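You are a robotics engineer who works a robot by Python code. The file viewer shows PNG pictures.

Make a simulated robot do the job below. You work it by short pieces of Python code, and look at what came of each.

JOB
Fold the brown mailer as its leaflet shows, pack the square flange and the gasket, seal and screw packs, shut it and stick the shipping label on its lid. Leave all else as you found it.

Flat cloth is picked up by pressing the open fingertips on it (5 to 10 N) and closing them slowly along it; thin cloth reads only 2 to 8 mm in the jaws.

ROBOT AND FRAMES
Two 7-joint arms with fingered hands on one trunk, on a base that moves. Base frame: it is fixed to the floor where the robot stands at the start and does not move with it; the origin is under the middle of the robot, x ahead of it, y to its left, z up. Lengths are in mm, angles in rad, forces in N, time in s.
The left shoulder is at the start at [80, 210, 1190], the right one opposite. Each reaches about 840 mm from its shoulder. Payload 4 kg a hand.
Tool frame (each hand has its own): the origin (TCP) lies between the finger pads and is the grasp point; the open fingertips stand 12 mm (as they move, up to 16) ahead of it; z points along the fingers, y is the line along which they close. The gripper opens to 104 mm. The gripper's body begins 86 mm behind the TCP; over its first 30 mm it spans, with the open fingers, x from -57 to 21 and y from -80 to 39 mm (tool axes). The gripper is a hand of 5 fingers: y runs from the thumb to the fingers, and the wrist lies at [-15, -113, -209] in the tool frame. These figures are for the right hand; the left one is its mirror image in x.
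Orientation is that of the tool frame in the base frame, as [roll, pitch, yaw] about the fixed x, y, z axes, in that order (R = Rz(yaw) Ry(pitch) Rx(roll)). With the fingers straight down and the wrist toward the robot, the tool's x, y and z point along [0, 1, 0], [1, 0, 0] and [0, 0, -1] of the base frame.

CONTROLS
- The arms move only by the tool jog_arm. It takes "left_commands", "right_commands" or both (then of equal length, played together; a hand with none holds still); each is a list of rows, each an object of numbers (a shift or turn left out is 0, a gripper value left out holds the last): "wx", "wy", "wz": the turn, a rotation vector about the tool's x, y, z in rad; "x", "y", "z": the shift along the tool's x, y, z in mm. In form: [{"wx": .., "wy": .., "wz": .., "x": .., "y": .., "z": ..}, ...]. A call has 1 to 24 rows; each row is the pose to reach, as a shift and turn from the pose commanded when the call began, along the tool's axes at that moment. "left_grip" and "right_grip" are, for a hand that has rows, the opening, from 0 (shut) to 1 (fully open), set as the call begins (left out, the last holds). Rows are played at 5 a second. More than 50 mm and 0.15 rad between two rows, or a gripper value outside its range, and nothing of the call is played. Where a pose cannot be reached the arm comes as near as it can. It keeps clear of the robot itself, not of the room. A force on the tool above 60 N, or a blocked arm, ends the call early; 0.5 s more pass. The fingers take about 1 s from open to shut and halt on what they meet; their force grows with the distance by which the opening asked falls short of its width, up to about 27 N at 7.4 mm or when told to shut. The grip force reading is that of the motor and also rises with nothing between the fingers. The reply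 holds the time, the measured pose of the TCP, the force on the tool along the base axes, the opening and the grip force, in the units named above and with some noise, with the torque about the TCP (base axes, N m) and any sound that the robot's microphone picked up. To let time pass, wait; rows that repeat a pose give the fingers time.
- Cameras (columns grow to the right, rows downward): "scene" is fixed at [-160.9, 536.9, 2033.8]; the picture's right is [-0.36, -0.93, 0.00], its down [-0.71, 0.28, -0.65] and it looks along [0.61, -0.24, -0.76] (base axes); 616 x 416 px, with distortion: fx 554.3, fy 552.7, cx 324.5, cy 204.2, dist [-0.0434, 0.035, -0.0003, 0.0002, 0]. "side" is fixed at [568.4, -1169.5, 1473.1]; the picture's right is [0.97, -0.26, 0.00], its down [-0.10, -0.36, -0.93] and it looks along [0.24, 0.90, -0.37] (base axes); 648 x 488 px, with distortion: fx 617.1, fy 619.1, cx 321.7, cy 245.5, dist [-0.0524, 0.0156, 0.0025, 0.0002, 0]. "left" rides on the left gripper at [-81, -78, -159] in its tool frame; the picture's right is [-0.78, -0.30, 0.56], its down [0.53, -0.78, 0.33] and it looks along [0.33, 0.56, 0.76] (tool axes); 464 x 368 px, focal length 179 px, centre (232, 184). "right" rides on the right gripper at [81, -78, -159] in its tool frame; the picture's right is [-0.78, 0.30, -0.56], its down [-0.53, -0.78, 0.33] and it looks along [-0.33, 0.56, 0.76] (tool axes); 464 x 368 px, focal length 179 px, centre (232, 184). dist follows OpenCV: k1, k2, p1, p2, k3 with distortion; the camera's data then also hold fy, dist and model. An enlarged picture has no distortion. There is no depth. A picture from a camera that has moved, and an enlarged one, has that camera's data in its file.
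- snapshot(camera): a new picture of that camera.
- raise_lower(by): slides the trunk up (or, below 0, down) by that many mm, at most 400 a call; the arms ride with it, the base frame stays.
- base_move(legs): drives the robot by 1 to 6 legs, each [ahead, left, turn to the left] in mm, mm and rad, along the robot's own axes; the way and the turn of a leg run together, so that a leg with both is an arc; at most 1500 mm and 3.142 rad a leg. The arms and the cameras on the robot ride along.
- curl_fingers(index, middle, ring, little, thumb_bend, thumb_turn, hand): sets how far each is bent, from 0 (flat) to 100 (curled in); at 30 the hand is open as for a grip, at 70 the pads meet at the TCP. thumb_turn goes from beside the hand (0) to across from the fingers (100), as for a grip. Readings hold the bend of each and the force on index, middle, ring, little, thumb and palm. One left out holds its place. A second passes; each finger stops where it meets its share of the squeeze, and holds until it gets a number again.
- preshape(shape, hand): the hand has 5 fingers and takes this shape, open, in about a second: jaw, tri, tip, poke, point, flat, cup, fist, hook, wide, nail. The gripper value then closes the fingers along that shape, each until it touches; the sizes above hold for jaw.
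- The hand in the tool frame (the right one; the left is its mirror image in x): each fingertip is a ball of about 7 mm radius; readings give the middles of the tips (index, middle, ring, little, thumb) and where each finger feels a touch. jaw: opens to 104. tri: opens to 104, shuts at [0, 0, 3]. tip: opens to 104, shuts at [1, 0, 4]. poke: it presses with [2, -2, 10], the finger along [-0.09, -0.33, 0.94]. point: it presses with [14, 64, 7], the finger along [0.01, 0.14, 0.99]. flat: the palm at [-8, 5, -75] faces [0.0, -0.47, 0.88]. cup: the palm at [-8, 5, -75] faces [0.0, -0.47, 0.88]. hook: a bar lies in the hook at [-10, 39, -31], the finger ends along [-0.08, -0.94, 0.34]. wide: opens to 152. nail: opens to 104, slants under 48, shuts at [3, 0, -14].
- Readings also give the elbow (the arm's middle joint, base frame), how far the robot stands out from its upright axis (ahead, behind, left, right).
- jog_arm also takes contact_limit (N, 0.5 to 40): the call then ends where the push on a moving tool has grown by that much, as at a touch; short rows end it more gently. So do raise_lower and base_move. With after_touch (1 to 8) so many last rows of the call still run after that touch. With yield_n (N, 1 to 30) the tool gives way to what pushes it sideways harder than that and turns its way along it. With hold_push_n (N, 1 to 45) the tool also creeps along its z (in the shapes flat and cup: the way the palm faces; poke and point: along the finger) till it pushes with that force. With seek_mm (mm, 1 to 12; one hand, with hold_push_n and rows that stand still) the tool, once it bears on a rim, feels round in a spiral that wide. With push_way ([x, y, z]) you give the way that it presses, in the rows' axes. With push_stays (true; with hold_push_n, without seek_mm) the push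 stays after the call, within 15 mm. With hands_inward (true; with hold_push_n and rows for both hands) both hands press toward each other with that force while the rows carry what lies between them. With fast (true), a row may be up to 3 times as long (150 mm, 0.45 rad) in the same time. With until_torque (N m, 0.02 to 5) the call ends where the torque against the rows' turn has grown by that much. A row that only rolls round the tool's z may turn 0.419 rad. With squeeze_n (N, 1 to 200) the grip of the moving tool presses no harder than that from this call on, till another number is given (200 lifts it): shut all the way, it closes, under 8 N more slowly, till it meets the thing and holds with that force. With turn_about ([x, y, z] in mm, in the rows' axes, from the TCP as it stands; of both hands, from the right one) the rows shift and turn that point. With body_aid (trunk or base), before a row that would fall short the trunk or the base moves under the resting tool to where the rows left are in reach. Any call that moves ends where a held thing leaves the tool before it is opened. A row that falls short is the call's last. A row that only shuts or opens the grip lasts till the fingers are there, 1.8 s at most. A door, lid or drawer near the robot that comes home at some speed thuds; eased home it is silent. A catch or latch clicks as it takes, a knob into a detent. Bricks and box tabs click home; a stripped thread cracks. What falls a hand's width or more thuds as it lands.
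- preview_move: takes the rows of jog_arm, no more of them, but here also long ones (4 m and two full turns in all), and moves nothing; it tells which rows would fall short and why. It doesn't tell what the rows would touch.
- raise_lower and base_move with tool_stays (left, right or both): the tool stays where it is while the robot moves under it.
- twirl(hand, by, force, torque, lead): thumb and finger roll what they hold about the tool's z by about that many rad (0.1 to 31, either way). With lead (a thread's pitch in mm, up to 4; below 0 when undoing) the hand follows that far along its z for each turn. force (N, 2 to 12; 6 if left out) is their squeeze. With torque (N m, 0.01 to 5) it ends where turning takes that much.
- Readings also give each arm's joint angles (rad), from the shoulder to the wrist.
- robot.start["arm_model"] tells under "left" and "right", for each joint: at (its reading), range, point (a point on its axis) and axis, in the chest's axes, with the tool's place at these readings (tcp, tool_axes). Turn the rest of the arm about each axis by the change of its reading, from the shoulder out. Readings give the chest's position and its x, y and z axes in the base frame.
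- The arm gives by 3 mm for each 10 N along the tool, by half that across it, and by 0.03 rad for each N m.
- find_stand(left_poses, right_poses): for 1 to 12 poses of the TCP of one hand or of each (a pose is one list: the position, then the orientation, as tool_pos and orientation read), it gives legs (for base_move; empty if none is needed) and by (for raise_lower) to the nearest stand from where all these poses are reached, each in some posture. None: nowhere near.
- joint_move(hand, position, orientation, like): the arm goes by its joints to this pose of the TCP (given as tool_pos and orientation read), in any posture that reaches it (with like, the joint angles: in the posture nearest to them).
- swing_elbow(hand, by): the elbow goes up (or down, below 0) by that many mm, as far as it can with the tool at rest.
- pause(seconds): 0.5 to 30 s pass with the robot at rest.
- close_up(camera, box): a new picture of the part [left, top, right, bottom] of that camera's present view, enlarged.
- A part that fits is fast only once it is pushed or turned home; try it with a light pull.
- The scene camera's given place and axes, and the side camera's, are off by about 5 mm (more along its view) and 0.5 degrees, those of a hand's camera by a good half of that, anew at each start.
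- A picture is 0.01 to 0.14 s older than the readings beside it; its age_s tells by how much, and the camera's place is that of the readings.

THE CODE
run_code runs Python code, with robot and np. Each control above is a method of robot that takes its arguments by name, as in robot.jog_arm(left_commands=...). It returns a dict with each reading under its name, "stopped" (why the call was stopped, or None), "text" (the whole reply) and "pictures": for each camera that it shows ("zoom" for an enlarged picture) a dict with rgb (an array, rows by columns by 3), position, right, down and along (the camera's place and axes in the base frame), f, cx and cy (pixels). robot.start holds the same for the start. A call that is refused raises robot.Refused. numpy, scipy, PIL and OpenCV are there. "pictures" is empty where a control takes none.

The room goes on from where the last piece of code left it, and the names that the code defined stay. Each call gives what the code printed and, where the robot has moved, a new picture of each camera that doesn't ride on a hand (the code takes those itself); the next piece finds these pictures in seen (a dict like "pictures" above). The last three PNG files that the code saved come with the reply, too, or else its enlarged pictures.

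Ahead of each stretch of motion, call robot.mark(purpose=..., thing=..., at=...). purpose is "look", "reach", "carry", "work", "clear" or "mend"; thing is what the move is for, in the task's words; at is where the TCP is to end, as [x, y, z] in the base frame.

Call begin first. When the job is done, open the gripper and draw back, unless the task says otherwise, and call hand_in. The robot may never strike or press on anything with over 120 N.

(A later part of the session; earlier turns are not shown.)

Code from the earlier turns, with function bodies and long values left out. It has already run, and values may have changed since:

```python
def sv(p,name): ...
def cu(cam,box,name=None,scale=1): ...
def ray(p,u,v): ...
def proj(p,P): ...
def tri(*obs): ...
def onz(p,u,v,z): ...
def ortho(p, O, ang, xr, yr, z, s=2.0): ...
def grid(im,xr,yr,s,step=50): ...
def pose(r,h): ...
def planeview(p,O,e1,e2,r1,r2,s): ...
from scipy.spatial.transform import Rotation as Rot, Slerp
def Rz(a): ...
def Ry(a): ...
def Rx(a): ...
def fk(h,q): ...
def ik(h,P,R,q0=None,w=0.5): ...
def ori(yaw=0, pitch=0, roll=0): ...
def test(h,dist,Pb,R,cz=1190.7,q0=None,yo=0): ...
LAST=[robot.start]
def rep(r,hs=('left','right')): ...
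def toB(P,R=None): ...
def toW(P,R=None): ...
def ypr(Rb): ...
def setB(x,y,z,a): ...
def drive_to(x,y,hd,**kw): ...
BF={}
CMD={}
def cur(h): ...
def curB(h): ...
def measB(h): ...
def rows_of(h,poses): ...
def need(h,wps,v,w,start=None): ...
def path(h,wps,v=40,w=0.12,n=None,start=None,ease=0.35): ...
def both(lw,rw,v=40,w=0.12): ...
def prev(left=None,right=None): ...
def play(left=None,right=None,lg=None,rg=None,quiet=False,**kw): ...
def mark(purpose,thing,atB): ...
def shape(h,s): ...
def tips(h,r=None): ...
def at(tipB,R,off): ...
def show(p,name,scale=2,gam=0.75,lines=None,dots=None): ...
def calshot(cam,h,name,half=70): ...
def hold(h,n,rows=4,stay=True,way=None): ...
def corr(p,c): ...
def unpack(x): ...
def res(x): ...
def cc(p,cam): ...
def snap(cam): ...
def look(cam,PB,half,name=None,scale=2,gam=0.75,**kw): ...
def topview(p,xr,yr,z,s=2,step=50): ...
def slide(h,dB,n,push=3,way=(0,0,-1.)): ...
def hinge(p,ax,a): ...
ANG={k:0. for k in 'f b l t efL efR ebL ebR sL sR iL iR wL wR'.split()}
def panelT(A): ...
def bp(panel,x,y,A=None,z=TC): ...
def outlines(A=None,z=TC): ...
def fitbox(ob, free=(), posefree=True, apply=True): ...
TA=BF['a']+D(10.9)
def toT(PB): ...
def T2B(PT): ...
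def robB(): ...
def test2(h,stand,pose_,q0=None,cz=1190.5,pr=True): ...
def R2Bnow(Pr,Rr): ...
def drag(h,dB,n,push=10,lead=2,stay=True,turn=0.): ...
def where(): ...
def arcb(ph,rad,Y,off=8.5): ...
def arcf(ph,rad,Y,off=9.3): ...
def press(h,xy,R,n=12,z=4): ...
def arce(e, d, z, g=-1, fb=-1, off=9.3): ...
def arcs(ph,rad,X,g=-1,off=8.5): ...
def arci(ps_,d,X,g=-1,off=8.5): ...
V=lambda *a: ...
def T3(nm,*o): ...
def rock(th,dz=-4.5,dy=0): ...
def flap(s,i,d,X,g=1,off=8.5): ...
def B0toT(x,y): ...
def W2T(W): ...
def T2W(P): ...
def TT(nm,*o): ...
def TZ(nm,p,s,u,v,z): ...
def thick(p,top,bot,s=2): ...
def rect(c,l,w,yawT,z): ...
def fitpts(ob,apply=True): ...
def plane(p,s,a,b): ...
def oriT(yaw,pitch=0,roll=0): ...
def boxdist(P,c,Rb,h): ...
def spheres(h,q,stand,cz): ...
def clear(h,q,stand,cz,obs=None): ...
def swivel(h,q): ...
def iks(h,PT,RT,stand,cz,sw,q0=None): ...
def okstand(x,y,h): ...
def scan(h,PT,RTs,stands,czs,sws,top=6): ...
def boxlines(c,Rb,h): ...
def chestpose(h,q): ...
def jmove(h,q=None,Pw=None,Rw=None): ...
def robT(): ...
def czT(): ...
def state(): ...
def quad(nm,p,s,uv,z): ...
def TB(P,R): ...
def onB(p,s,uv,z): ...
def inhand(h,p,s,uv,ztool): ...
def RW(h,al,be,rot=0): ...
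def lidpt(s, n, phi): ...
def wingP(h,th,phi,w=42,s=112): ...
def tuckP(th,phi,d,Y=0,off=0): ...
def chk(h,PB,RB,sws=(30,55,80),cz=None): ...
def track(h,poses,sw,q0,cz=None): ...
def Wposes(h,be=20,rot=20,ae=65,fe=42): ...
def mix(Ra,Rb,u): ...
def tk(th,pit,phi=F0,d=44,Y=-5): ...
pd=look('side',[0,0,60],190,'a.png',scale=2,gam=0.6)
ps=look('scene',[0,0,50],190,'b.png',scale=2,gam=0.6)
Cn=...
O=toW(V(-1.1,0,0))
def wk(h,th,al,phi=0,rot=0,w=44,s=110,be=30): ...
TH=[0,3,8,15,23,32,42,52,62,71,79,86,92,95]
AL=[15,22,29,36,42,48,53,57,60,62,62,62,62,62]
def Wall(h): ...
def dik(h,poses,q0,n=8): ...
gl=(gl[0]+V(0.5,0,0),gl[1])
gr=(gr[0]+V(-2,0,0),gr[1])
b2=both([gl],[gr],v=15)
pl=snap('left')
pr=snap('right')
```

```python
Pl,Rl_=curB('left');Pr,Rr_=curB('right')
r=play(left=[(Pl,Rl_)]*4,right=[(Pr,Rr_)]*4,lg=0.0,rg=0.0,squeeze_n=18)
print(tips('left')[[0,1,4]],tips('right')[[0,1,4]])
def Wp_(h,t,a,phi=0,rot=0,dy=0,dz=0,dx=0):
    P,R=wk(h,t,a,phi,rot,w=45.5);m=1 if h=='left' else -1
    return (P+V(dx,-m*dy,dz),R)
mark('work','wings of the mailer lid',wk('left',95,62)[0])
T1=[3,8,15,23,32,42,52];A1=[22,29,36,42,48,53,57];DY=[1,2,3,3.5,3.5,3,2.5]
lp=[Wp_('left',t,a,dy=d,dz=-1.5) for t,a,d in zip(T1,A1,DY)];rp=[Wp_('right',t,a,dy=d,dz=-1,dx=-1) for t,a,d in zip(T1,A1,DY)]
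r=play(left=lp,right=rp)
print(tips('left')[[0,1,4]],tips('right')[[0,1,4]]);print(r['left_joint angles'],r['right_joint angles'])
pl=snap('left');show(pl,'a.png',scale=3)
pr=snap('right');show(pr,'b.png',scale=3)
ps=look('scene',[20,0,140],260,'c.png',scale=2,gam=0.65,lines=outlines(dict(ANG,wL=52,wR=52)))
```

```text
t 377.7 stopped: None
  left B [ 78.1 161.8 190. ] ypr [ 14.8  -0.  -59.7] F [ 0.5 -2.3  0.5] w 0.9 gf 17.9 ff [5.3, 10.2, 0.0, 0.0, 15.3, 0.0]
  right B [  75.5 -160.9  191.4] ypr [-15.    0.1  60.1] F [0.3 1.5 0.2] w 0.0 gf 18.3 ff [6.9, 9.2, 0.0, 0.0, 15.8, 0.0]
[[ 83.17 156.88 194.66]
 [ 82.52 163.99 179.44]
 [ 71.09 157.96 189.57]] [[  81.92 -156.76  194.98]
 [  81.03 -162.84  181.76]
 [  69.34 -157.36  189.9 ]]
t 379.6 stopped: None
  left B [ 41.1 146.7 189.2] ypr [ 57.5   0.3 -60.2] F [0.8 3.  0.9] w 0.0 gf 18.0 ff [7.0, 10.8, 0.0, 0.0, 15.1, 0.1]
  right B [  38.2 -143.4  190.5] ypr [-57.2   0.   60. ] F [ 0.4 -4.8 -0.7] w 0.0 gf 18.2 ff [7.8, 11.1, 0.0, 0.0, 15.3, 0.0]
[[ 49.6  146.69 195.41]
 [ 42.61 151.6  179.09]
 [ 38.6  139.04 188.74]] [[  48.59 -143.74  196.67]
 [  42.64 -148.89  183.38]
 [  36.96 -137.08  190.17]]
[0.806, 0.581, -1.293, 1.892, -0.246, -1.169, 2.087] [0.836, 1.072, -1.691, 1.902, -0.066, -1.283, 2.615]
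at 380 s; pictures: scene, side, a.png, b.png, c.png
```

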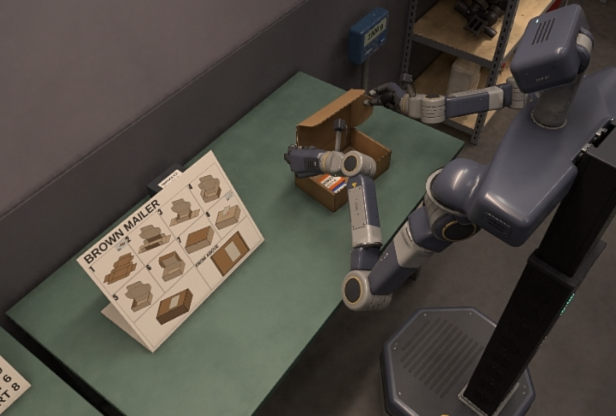

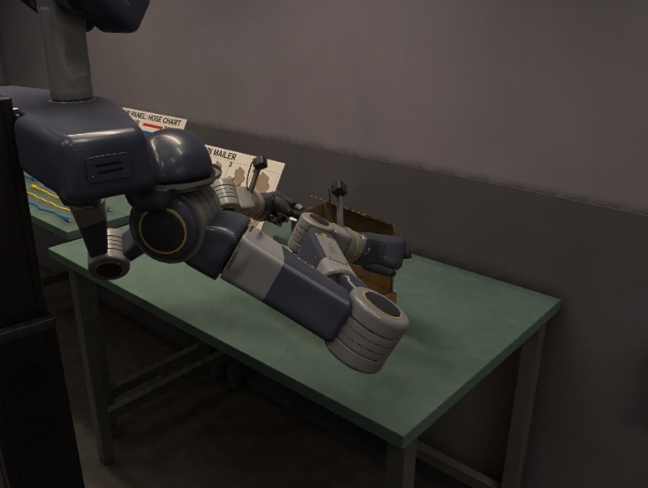

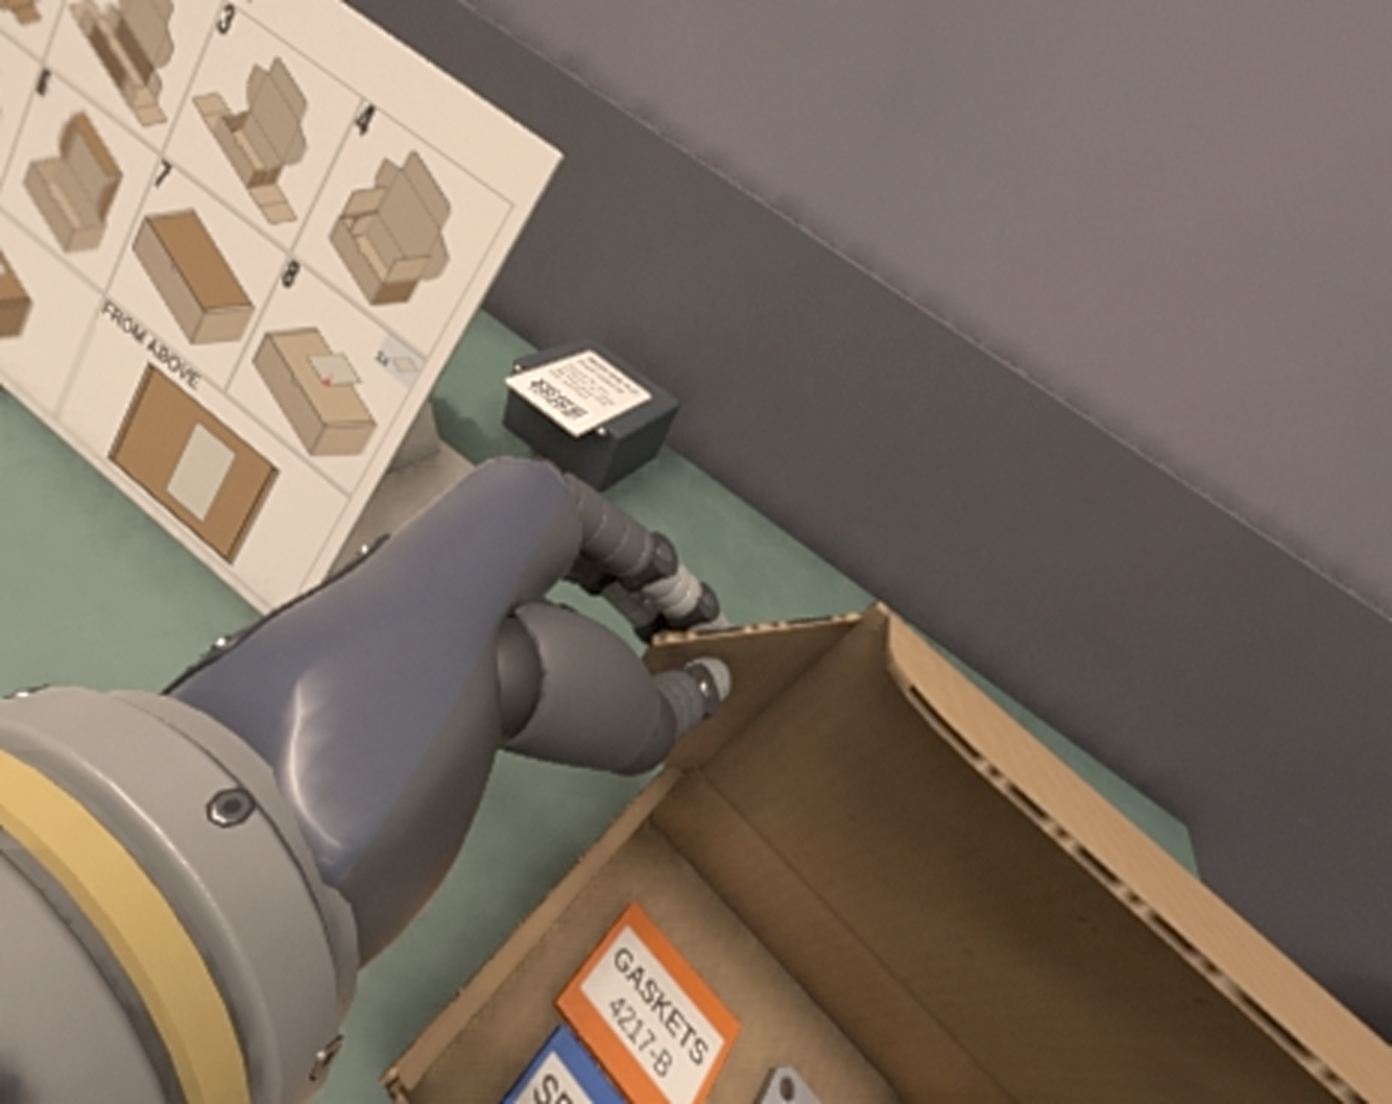

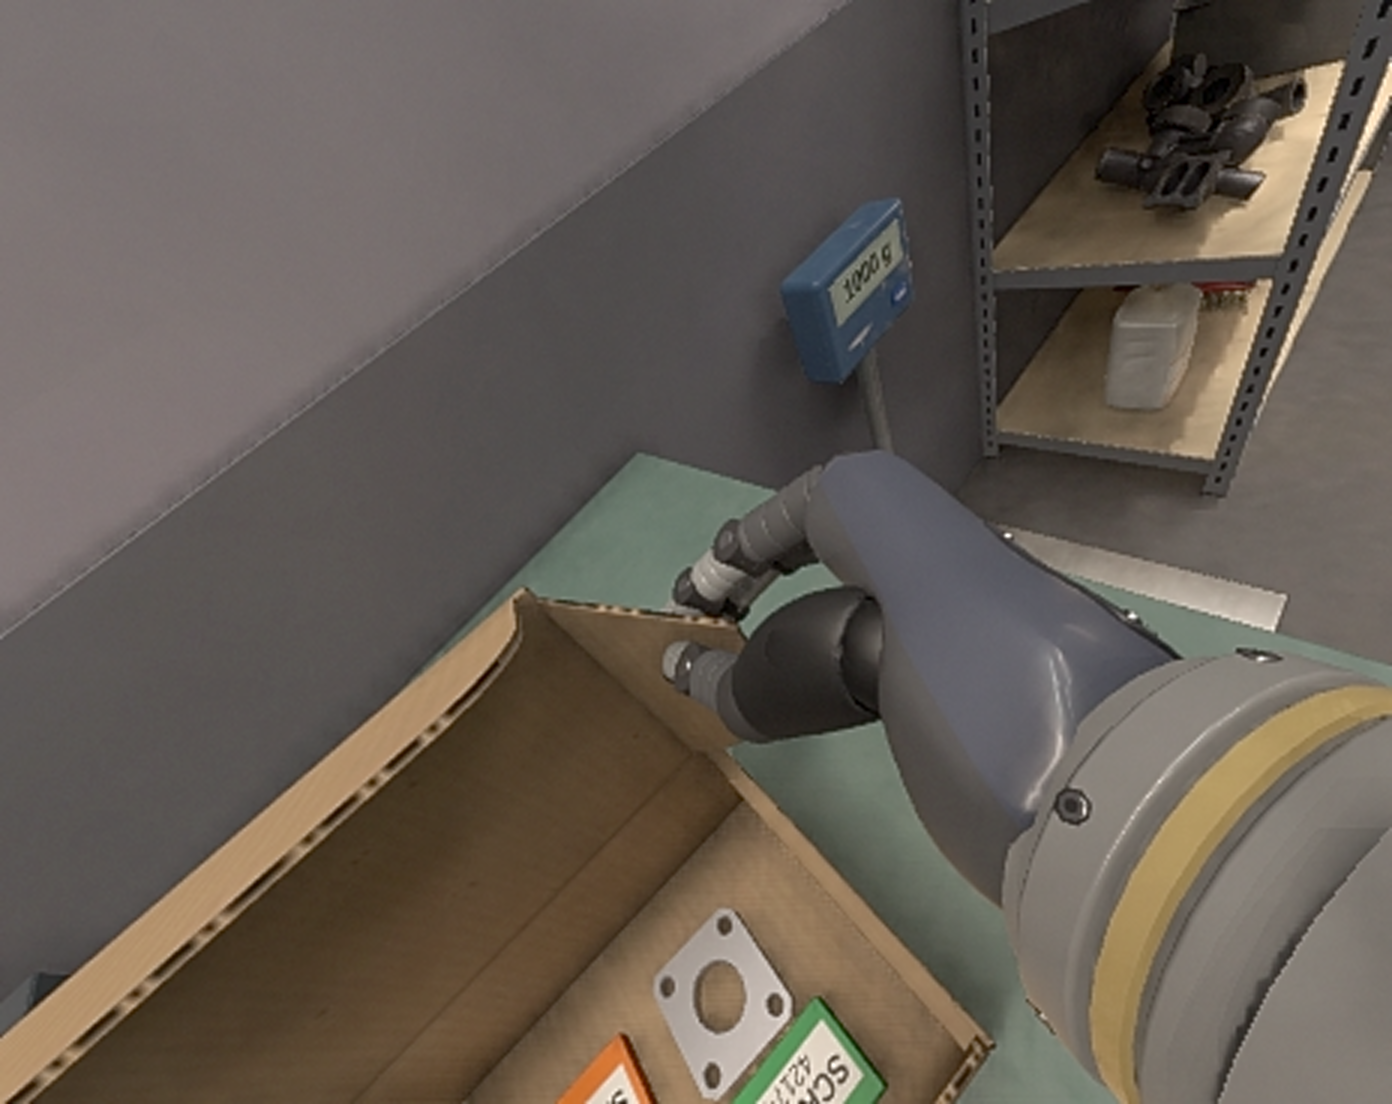

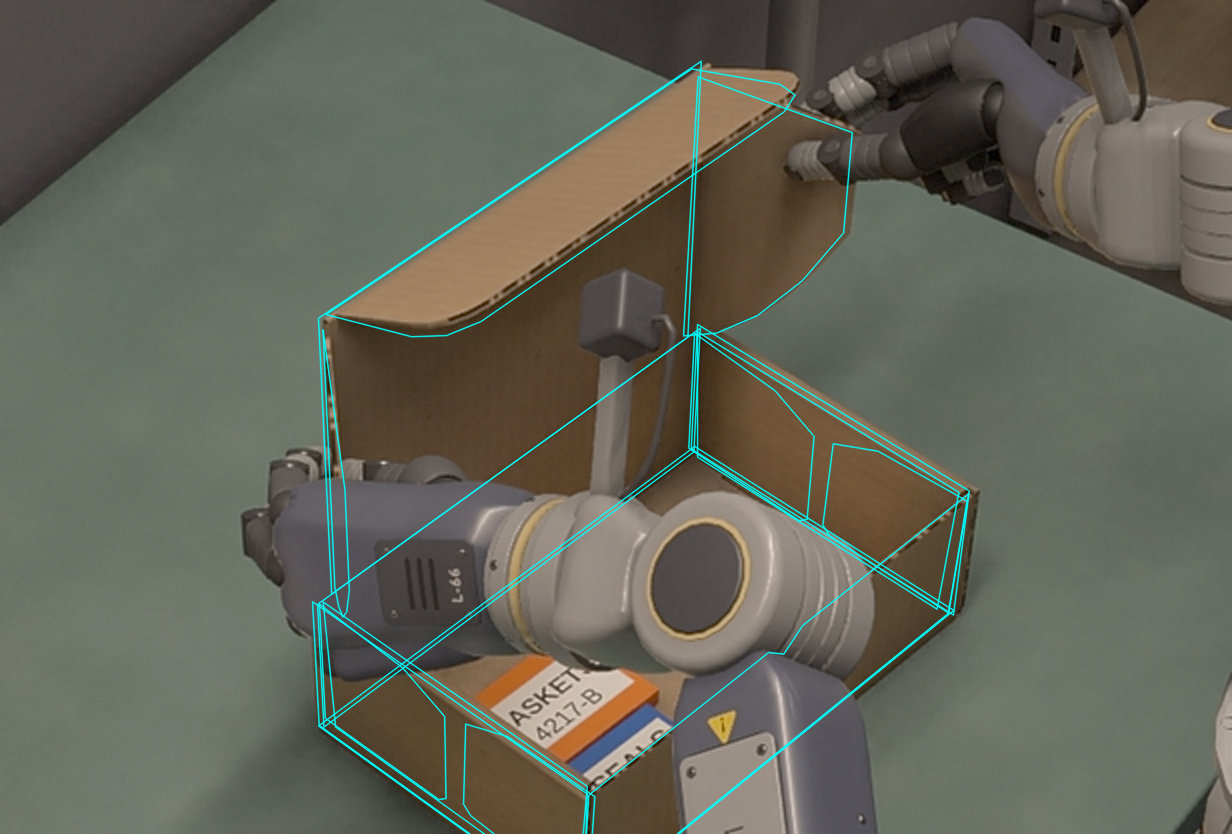

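```python
T1=[61,69,77,84,90,94];A1=[60,62,63,63,63,63]
lp=[Wp_('left',t,a,dy=4,dz=-1) for t,a in zip(T1,A1)];rp=[Wp_('right',t,a,dy=3,dz=-0.5,dx=-1) for t,a in zip(T1,A1)]
prev(left=lp,right=rp)
r=play(left=lp,right=rp,squeeze_n=12)
print(tips('left')[[0,1,4]],tips('right')[[0,1,4]]);print(r['left_joint angles'],r['right_joint angles'])
pl=snap('left');show(pl,'a.png',scale=3)
pr=snap('right');show(pr,'b.png',scale=3)
ps=look('scene',[20,0,140],260,'c.png',scale=2,gam=0.65,lines=outlines(dict(ANG,wL=94,wR=94,t=66)))
```

```text
preview: every row is in reach
left fingertips at the last pose, as now bent (base frame): [[907.0, 161.0, 994.0], [899.0, 163.0, 979.0], [831.0, 156.0, 999.0], [820.0, 156.0, 992.0], [901.0, 150.0, 988.0]]
right fingertips at the last pose, as now bent (base frame): [[1001.0, -39.0, 997.0], [997.0, -46.0, 984.0], [945.0, -94.0, 1003.0], [938.0, -101.0, 994.0], [988.0, -37.0, 991.0]]
   off left 9.7 0.03
t 381.4 stopped: None
  left B [ 30.9 117.4 188.2] ypr [ 64.7   0.1 -59.7] F [ 1.1 10.9  0.5] w 1.8 gf 11.9 ff [9.6, 15.7, 0.1, 0.0, 14.4, 0.0]
  right B [  29.1 -116.9  190.4] ypr [-64.3   0.2  59.7] F [ -0.5 -10.4  -0.5] w 0.3 gf 12.0 ff [10.5, 14.2, 0.1, 0.1, 14.2, 0.0]
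[[ 40.84 120.71 194.8 ]
 [ 32.76 121.7  179.98]
 [ 30.34 106.89 189.22]] [[  39.42 -122.81  195.65]
 [  31.13 -122.09  181.4 ]
 [  29.75 -108.84  191.22]]
[0.572, 0.586, -1.239, 1.869, -0.41, -1.405, 2.238] [0.635, 0.965, -1.585, 1.873, -0.168, -1.543, 2.615]
at 381 s; pictures: scene, side, a.png, b.png, c.png
```

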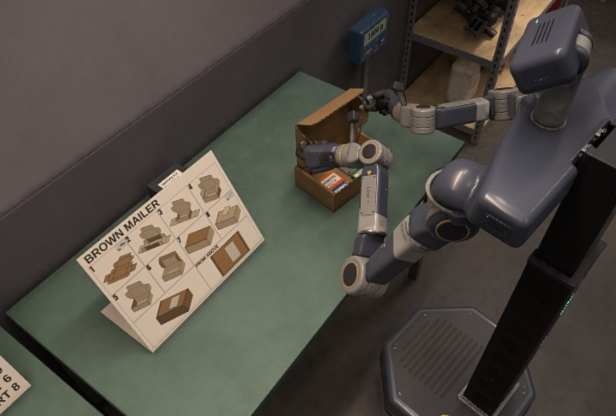

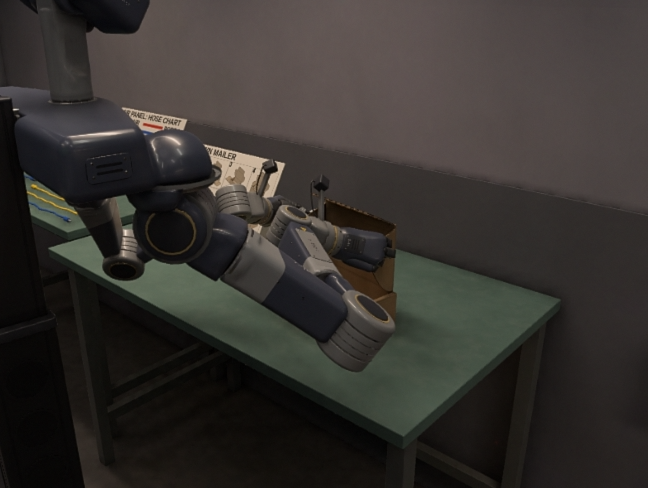

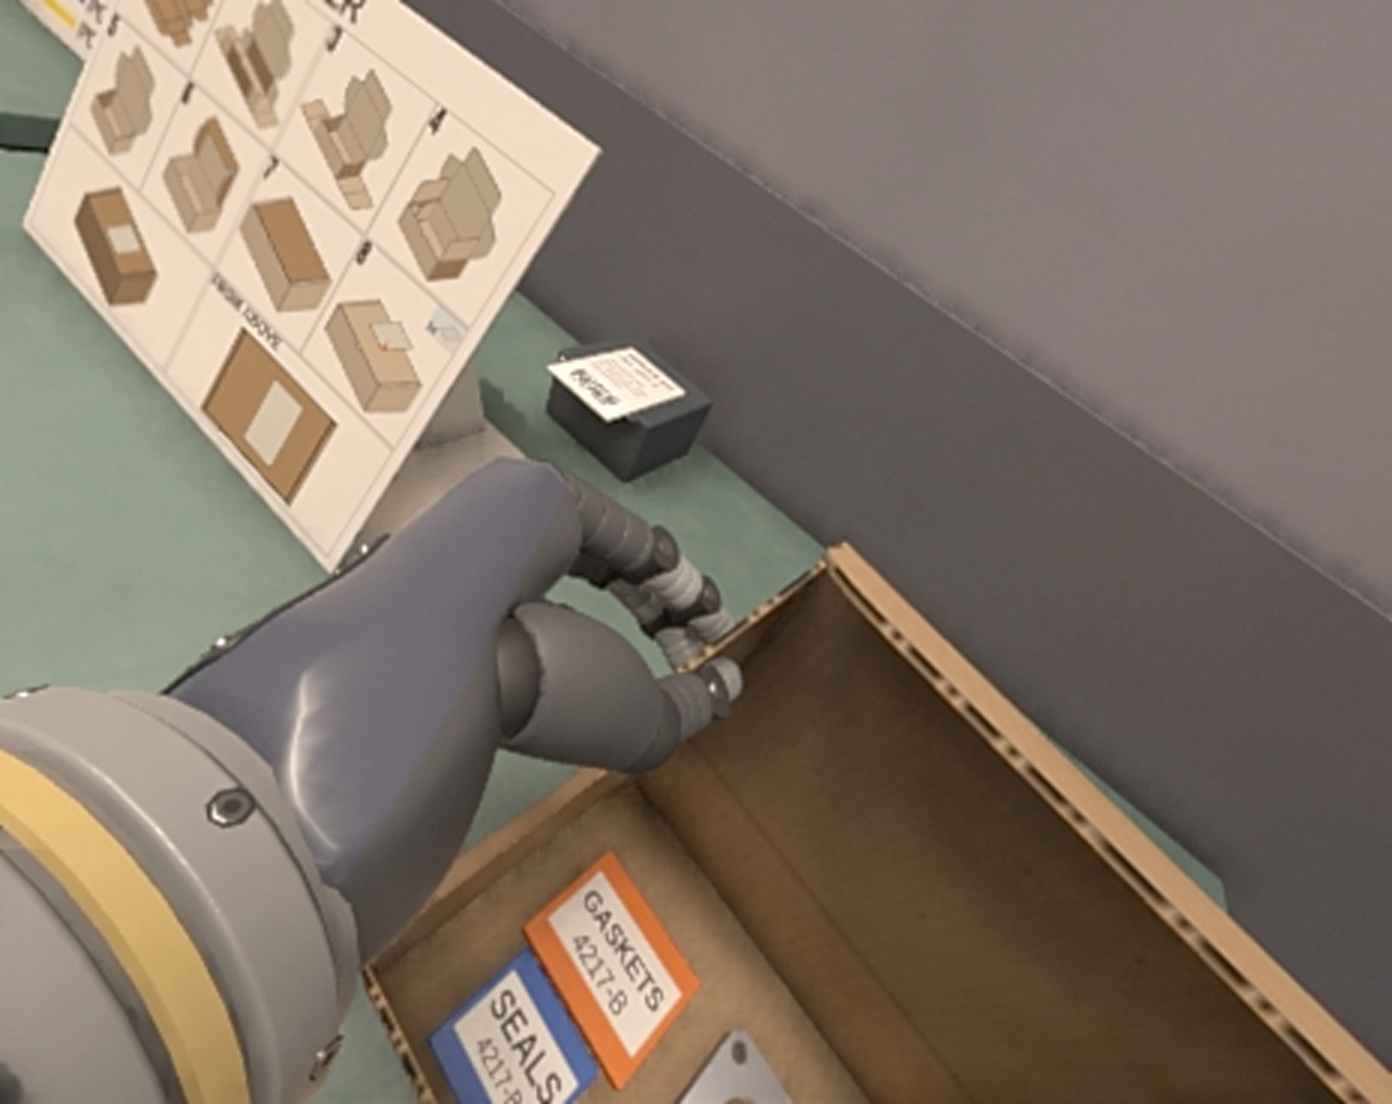

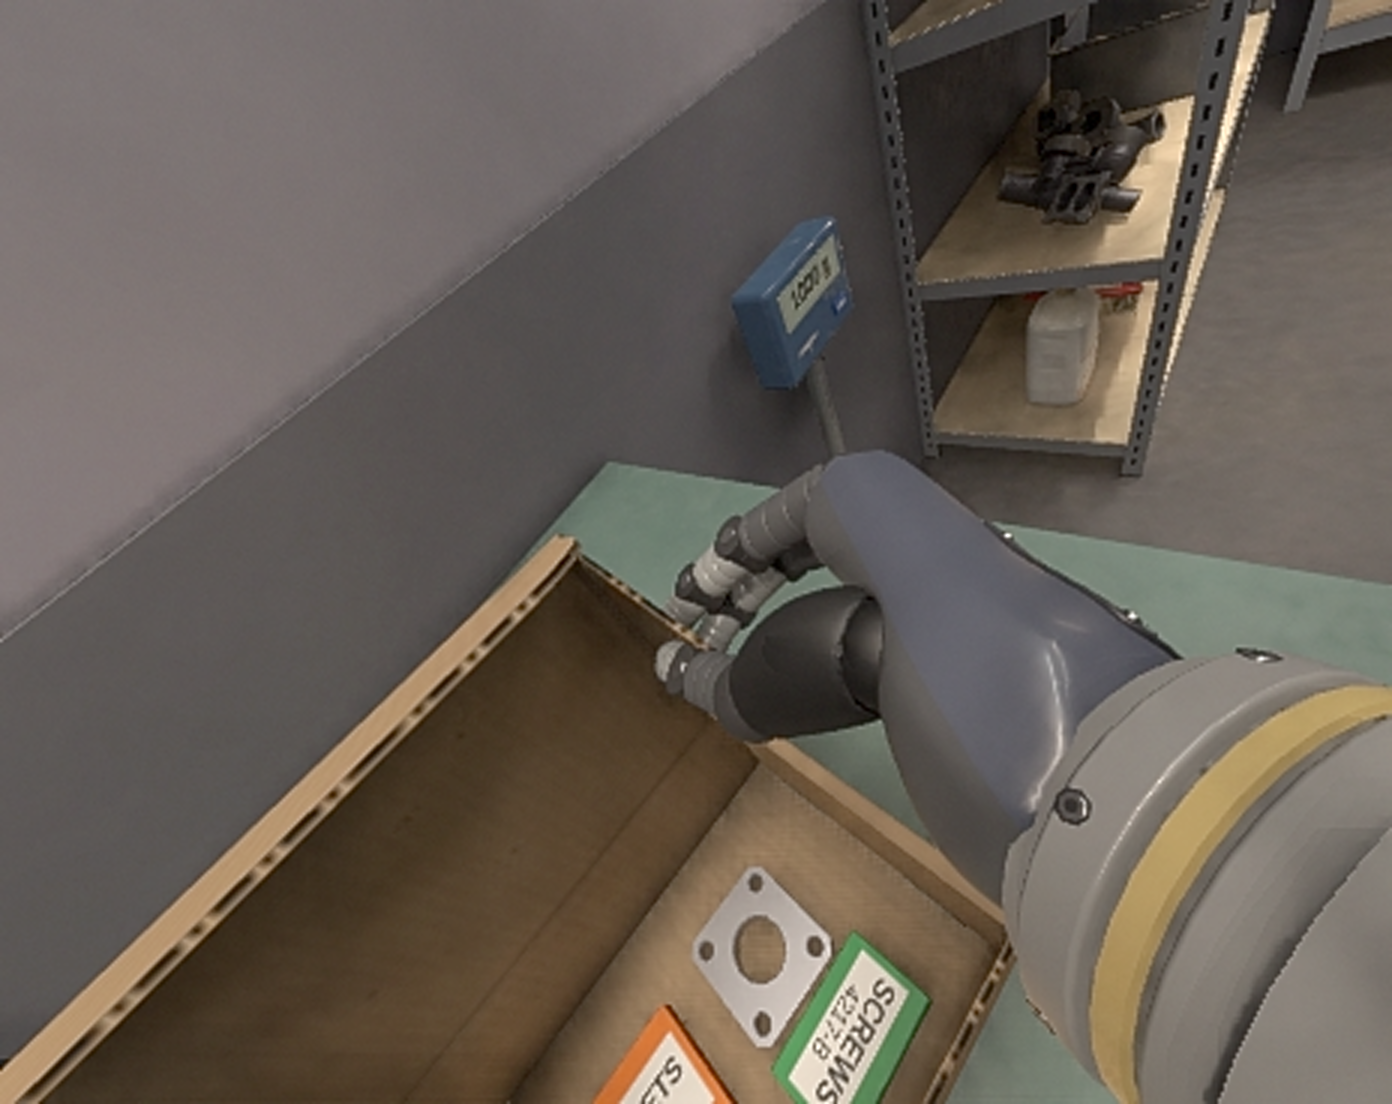

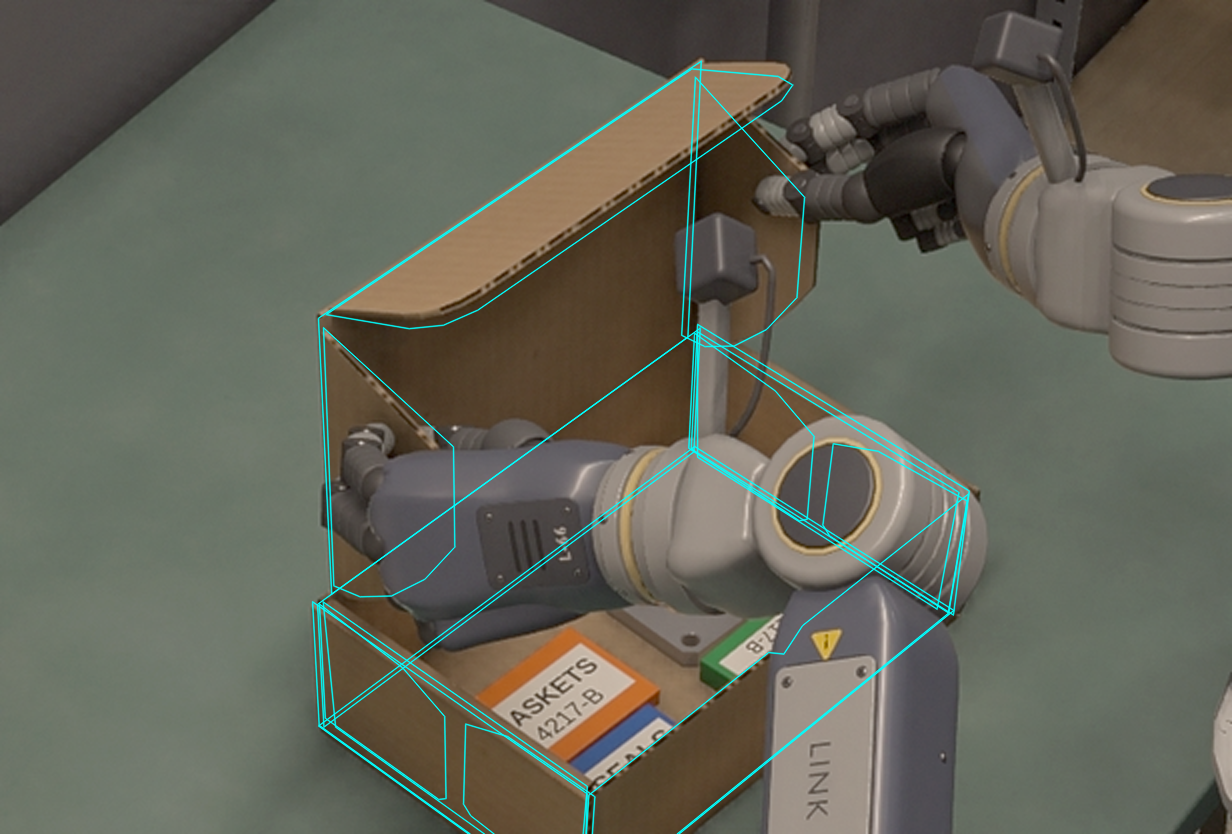

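```python
CMD['left']=(toW(lp[-1][0]),BF['R']@lp[-1][1]) if False else CMD.get('left')
print(type(CMD['right']),[np.round(x,1) for x in CMD['right']][0],toW(rp[-1][0]),rp[-1][0])
```

```text
<class 'tuple'> [991.5 -41.3 990. ] [991.49 -41.28 990.05] [  29.21 -108.8   190.05]
at 381 s; pictures: none, as the robot has not moved
```

```python
print(np.abs(CMD['right'][1]-BF['R']@rp[-1][1]).max())
CMD['left']=(toW(lp[-1][0]),BF['R']@lp[-1][1])
PH=[2,7,13,20,27,33,37]
lp=[Wp_('left',94,63+min(3,1.5*(i+1)),f,f*15/37,dy=5.5,dz=-1.5) for i,f in enumerate(PH)]
rp=[Wp_('right',94,63+min(3,1.5*(i+1)),f,f*15/37,dy=6,dz=-1,dx=-1) for i,f in enumerate(PH)]
prev(left=lp,right=rp)
mark('work','lid of the mailer',lp[-1][0])
r=play(left=lp,right=rp)
print(tips('left')[[0,1,4]],tips('right')[[0,1,4]]);print(r['left_joint angles'],r['right_joint angles'])
pl=snap('left');show(pl,'a.png',scale=3)
pr=snap('right');show(pr,'b.png',scale=3)
ps=look('scene',[0,0,110],240,'c.png',scale=2,gam=0.65,lines=outlines(dict(ANG,wL=91,wR=91,t=66,l=37)))
```

```text
0.0
preview: every row is in reach
left fingertips at the last pose, as now bent (base frame): [[855.0, 138.0, 946.0], [850.0, 138.0, 930.0], [779.0, 127.0, 931.0], [770.0, 127.0, 922.0], [853.0, 122.0, 939.0]]
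right fingertips at the last pose, as now bent (base frame): [[948.0, -64.0, 948.0], [944.0, -67.0, 932.0], [888.0, -113.0, 935.0], [883.0, -119.0, 924.0], [935.0, -56.0, 942.0]]
t 383.4 stopped: None
  left B [-29.2 114.1 142. ] ypr [ 68.    6.6 -74.1] F [-2.4  8.1  5.8] w 1.6 gf 11.9 ff [10.9, 9.1, 0.0, 0.0, 11.4, 0.1]
  right B [ -29.6 -111.6  143.5] ypr [-68.3   6.   74.4] F [-2.6 -8.7  3.4] w 0.3 gf 11.8 ff [15.4, 6.1, 0.0, 0.0, 13.0, 0.0]
[[-20.52 117.69 151.09]
 [-25.02 118.35 134.23]
 [-30.56 104.08 141.3 ]] [[ -20.27 -116.86  153.24]
 [ -24.48 -117.88  135.07]
 [ -29.32 -102.82  141.78]]
[1.157, 0.342, -1.974, 1.836, -1.045, -1.199, 2.69] [0.904, 0.541, -1.937, 1.833, -0.908, -1.424, 2.826]
at 383 s; pictures: scene, side, a.png, b.png, c.png
```

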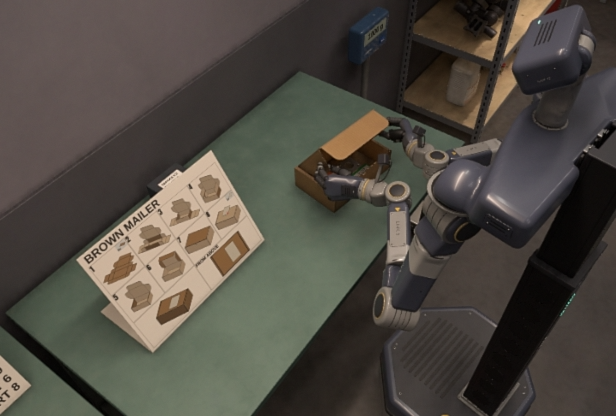

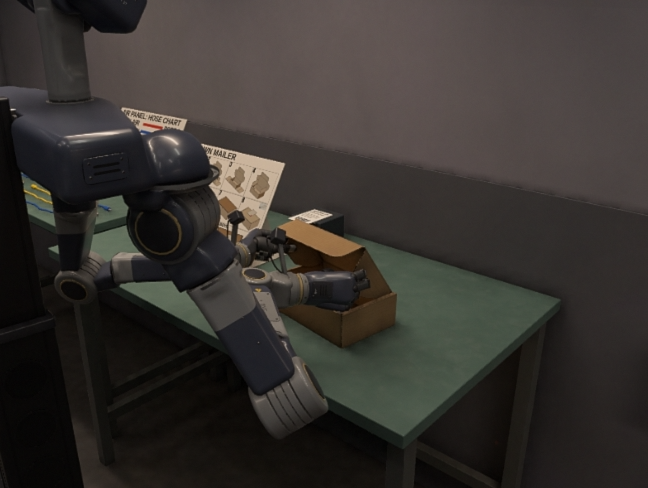

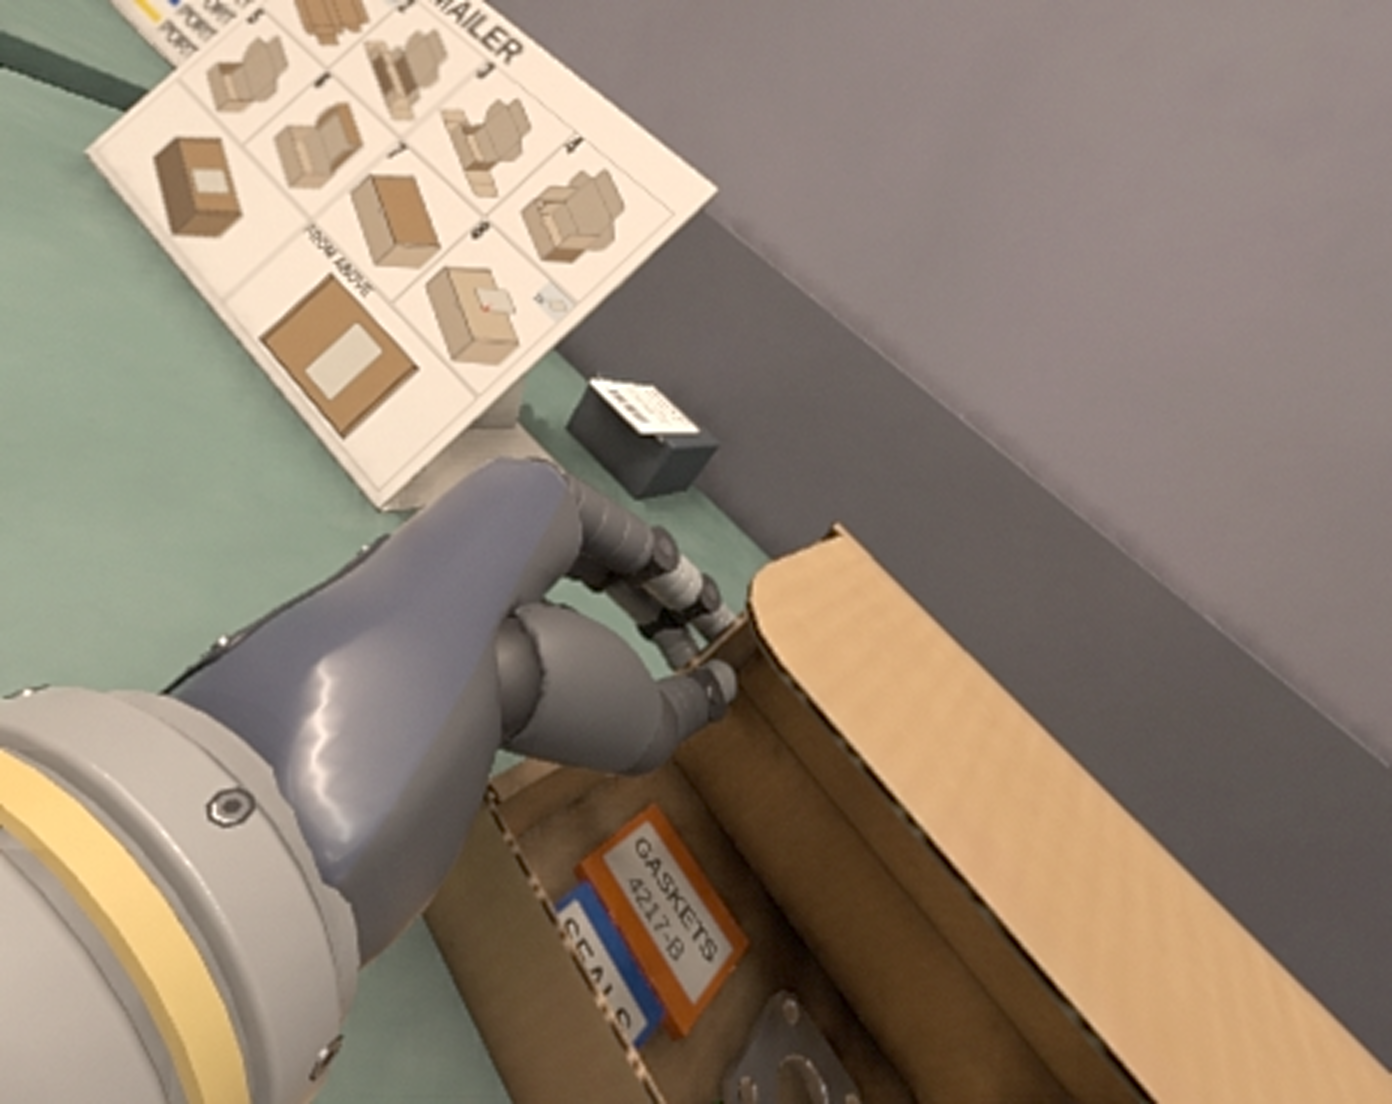

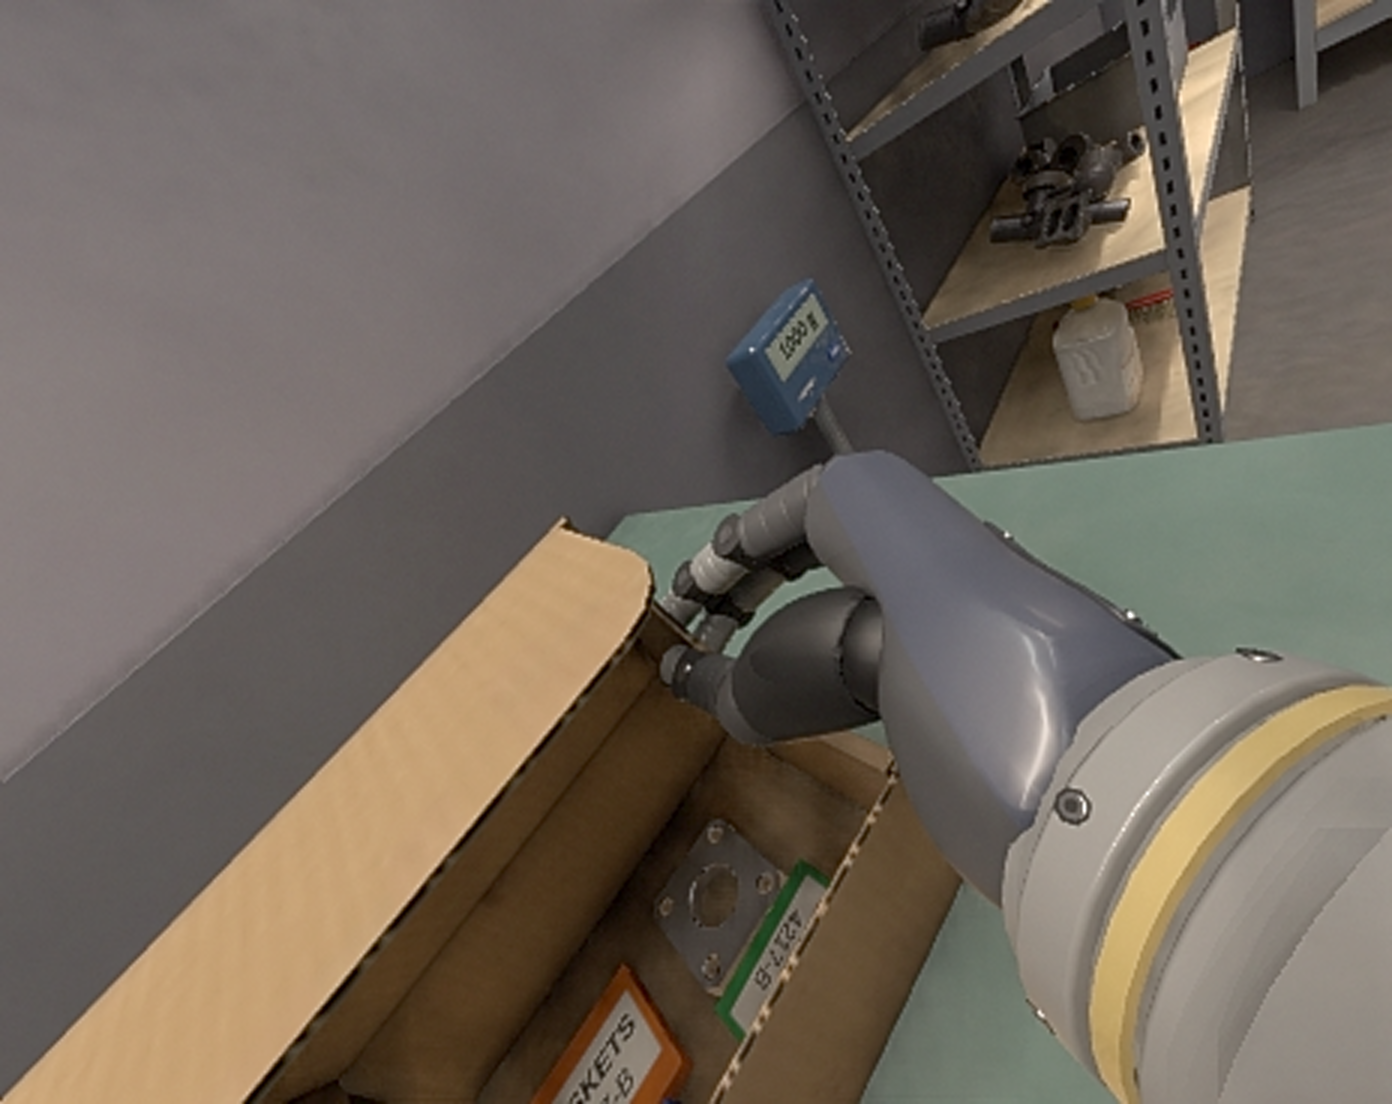

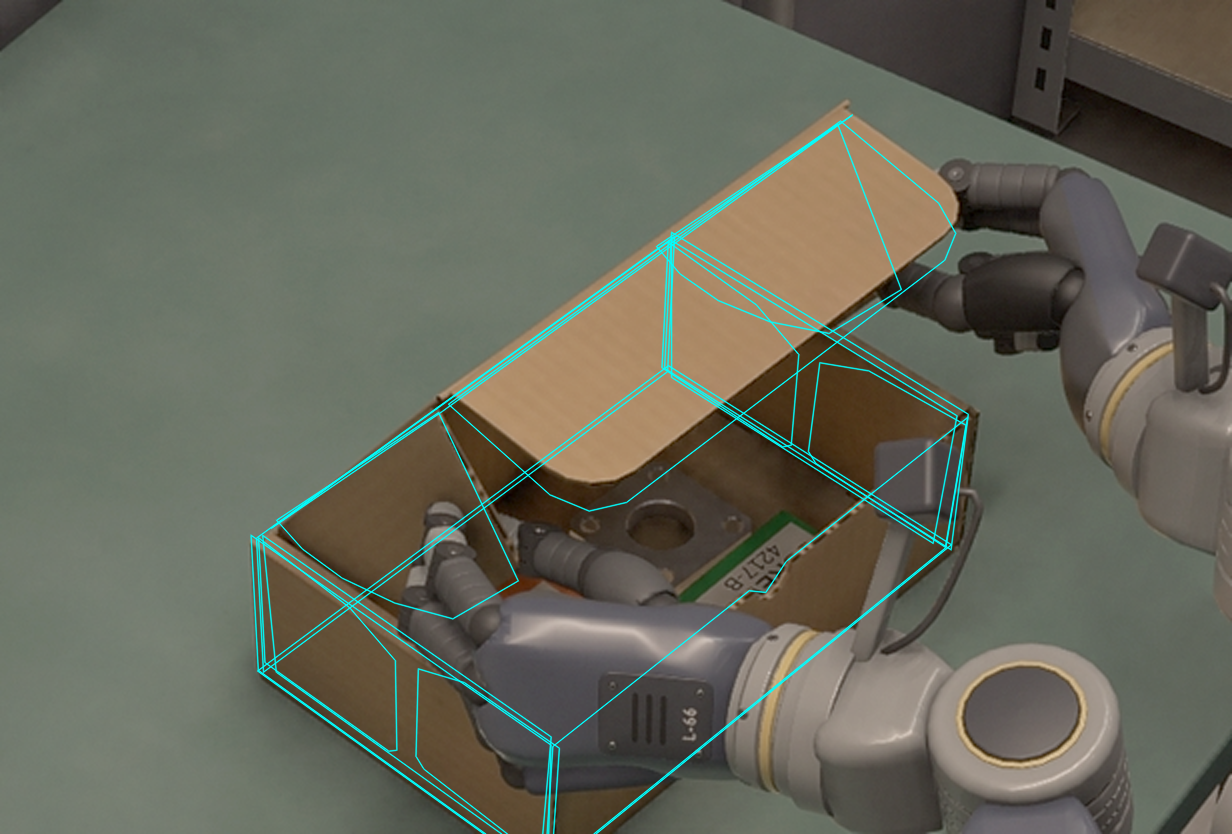

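```python
pd=look('side',[0,-60,130],150,'a.png',scale=2,gam=0.6)
ps2=look('scene',[20,115,100],90,'b.png',scale=2,gam=0.55)
state();print(toB(np.array(LAST[0]['left_elbow'])),toB(np.array(LAST[0]['right_elbow'])))
```

```text
stand [-308.1  445.6   -8.2] cz 396
  left T [228.8 483.2 142. ] yprT [ 59.4   6.6 -74.1] sw 25 {}
  right T [194.7 260.1 143.5] yprT [-76.9   6.   74.4] sw 40 {}
[-446.07  314.35  118.7 ] [-388.84 -351.46  142.8 ]
at 383 s; pictures: a.png, b.png
```

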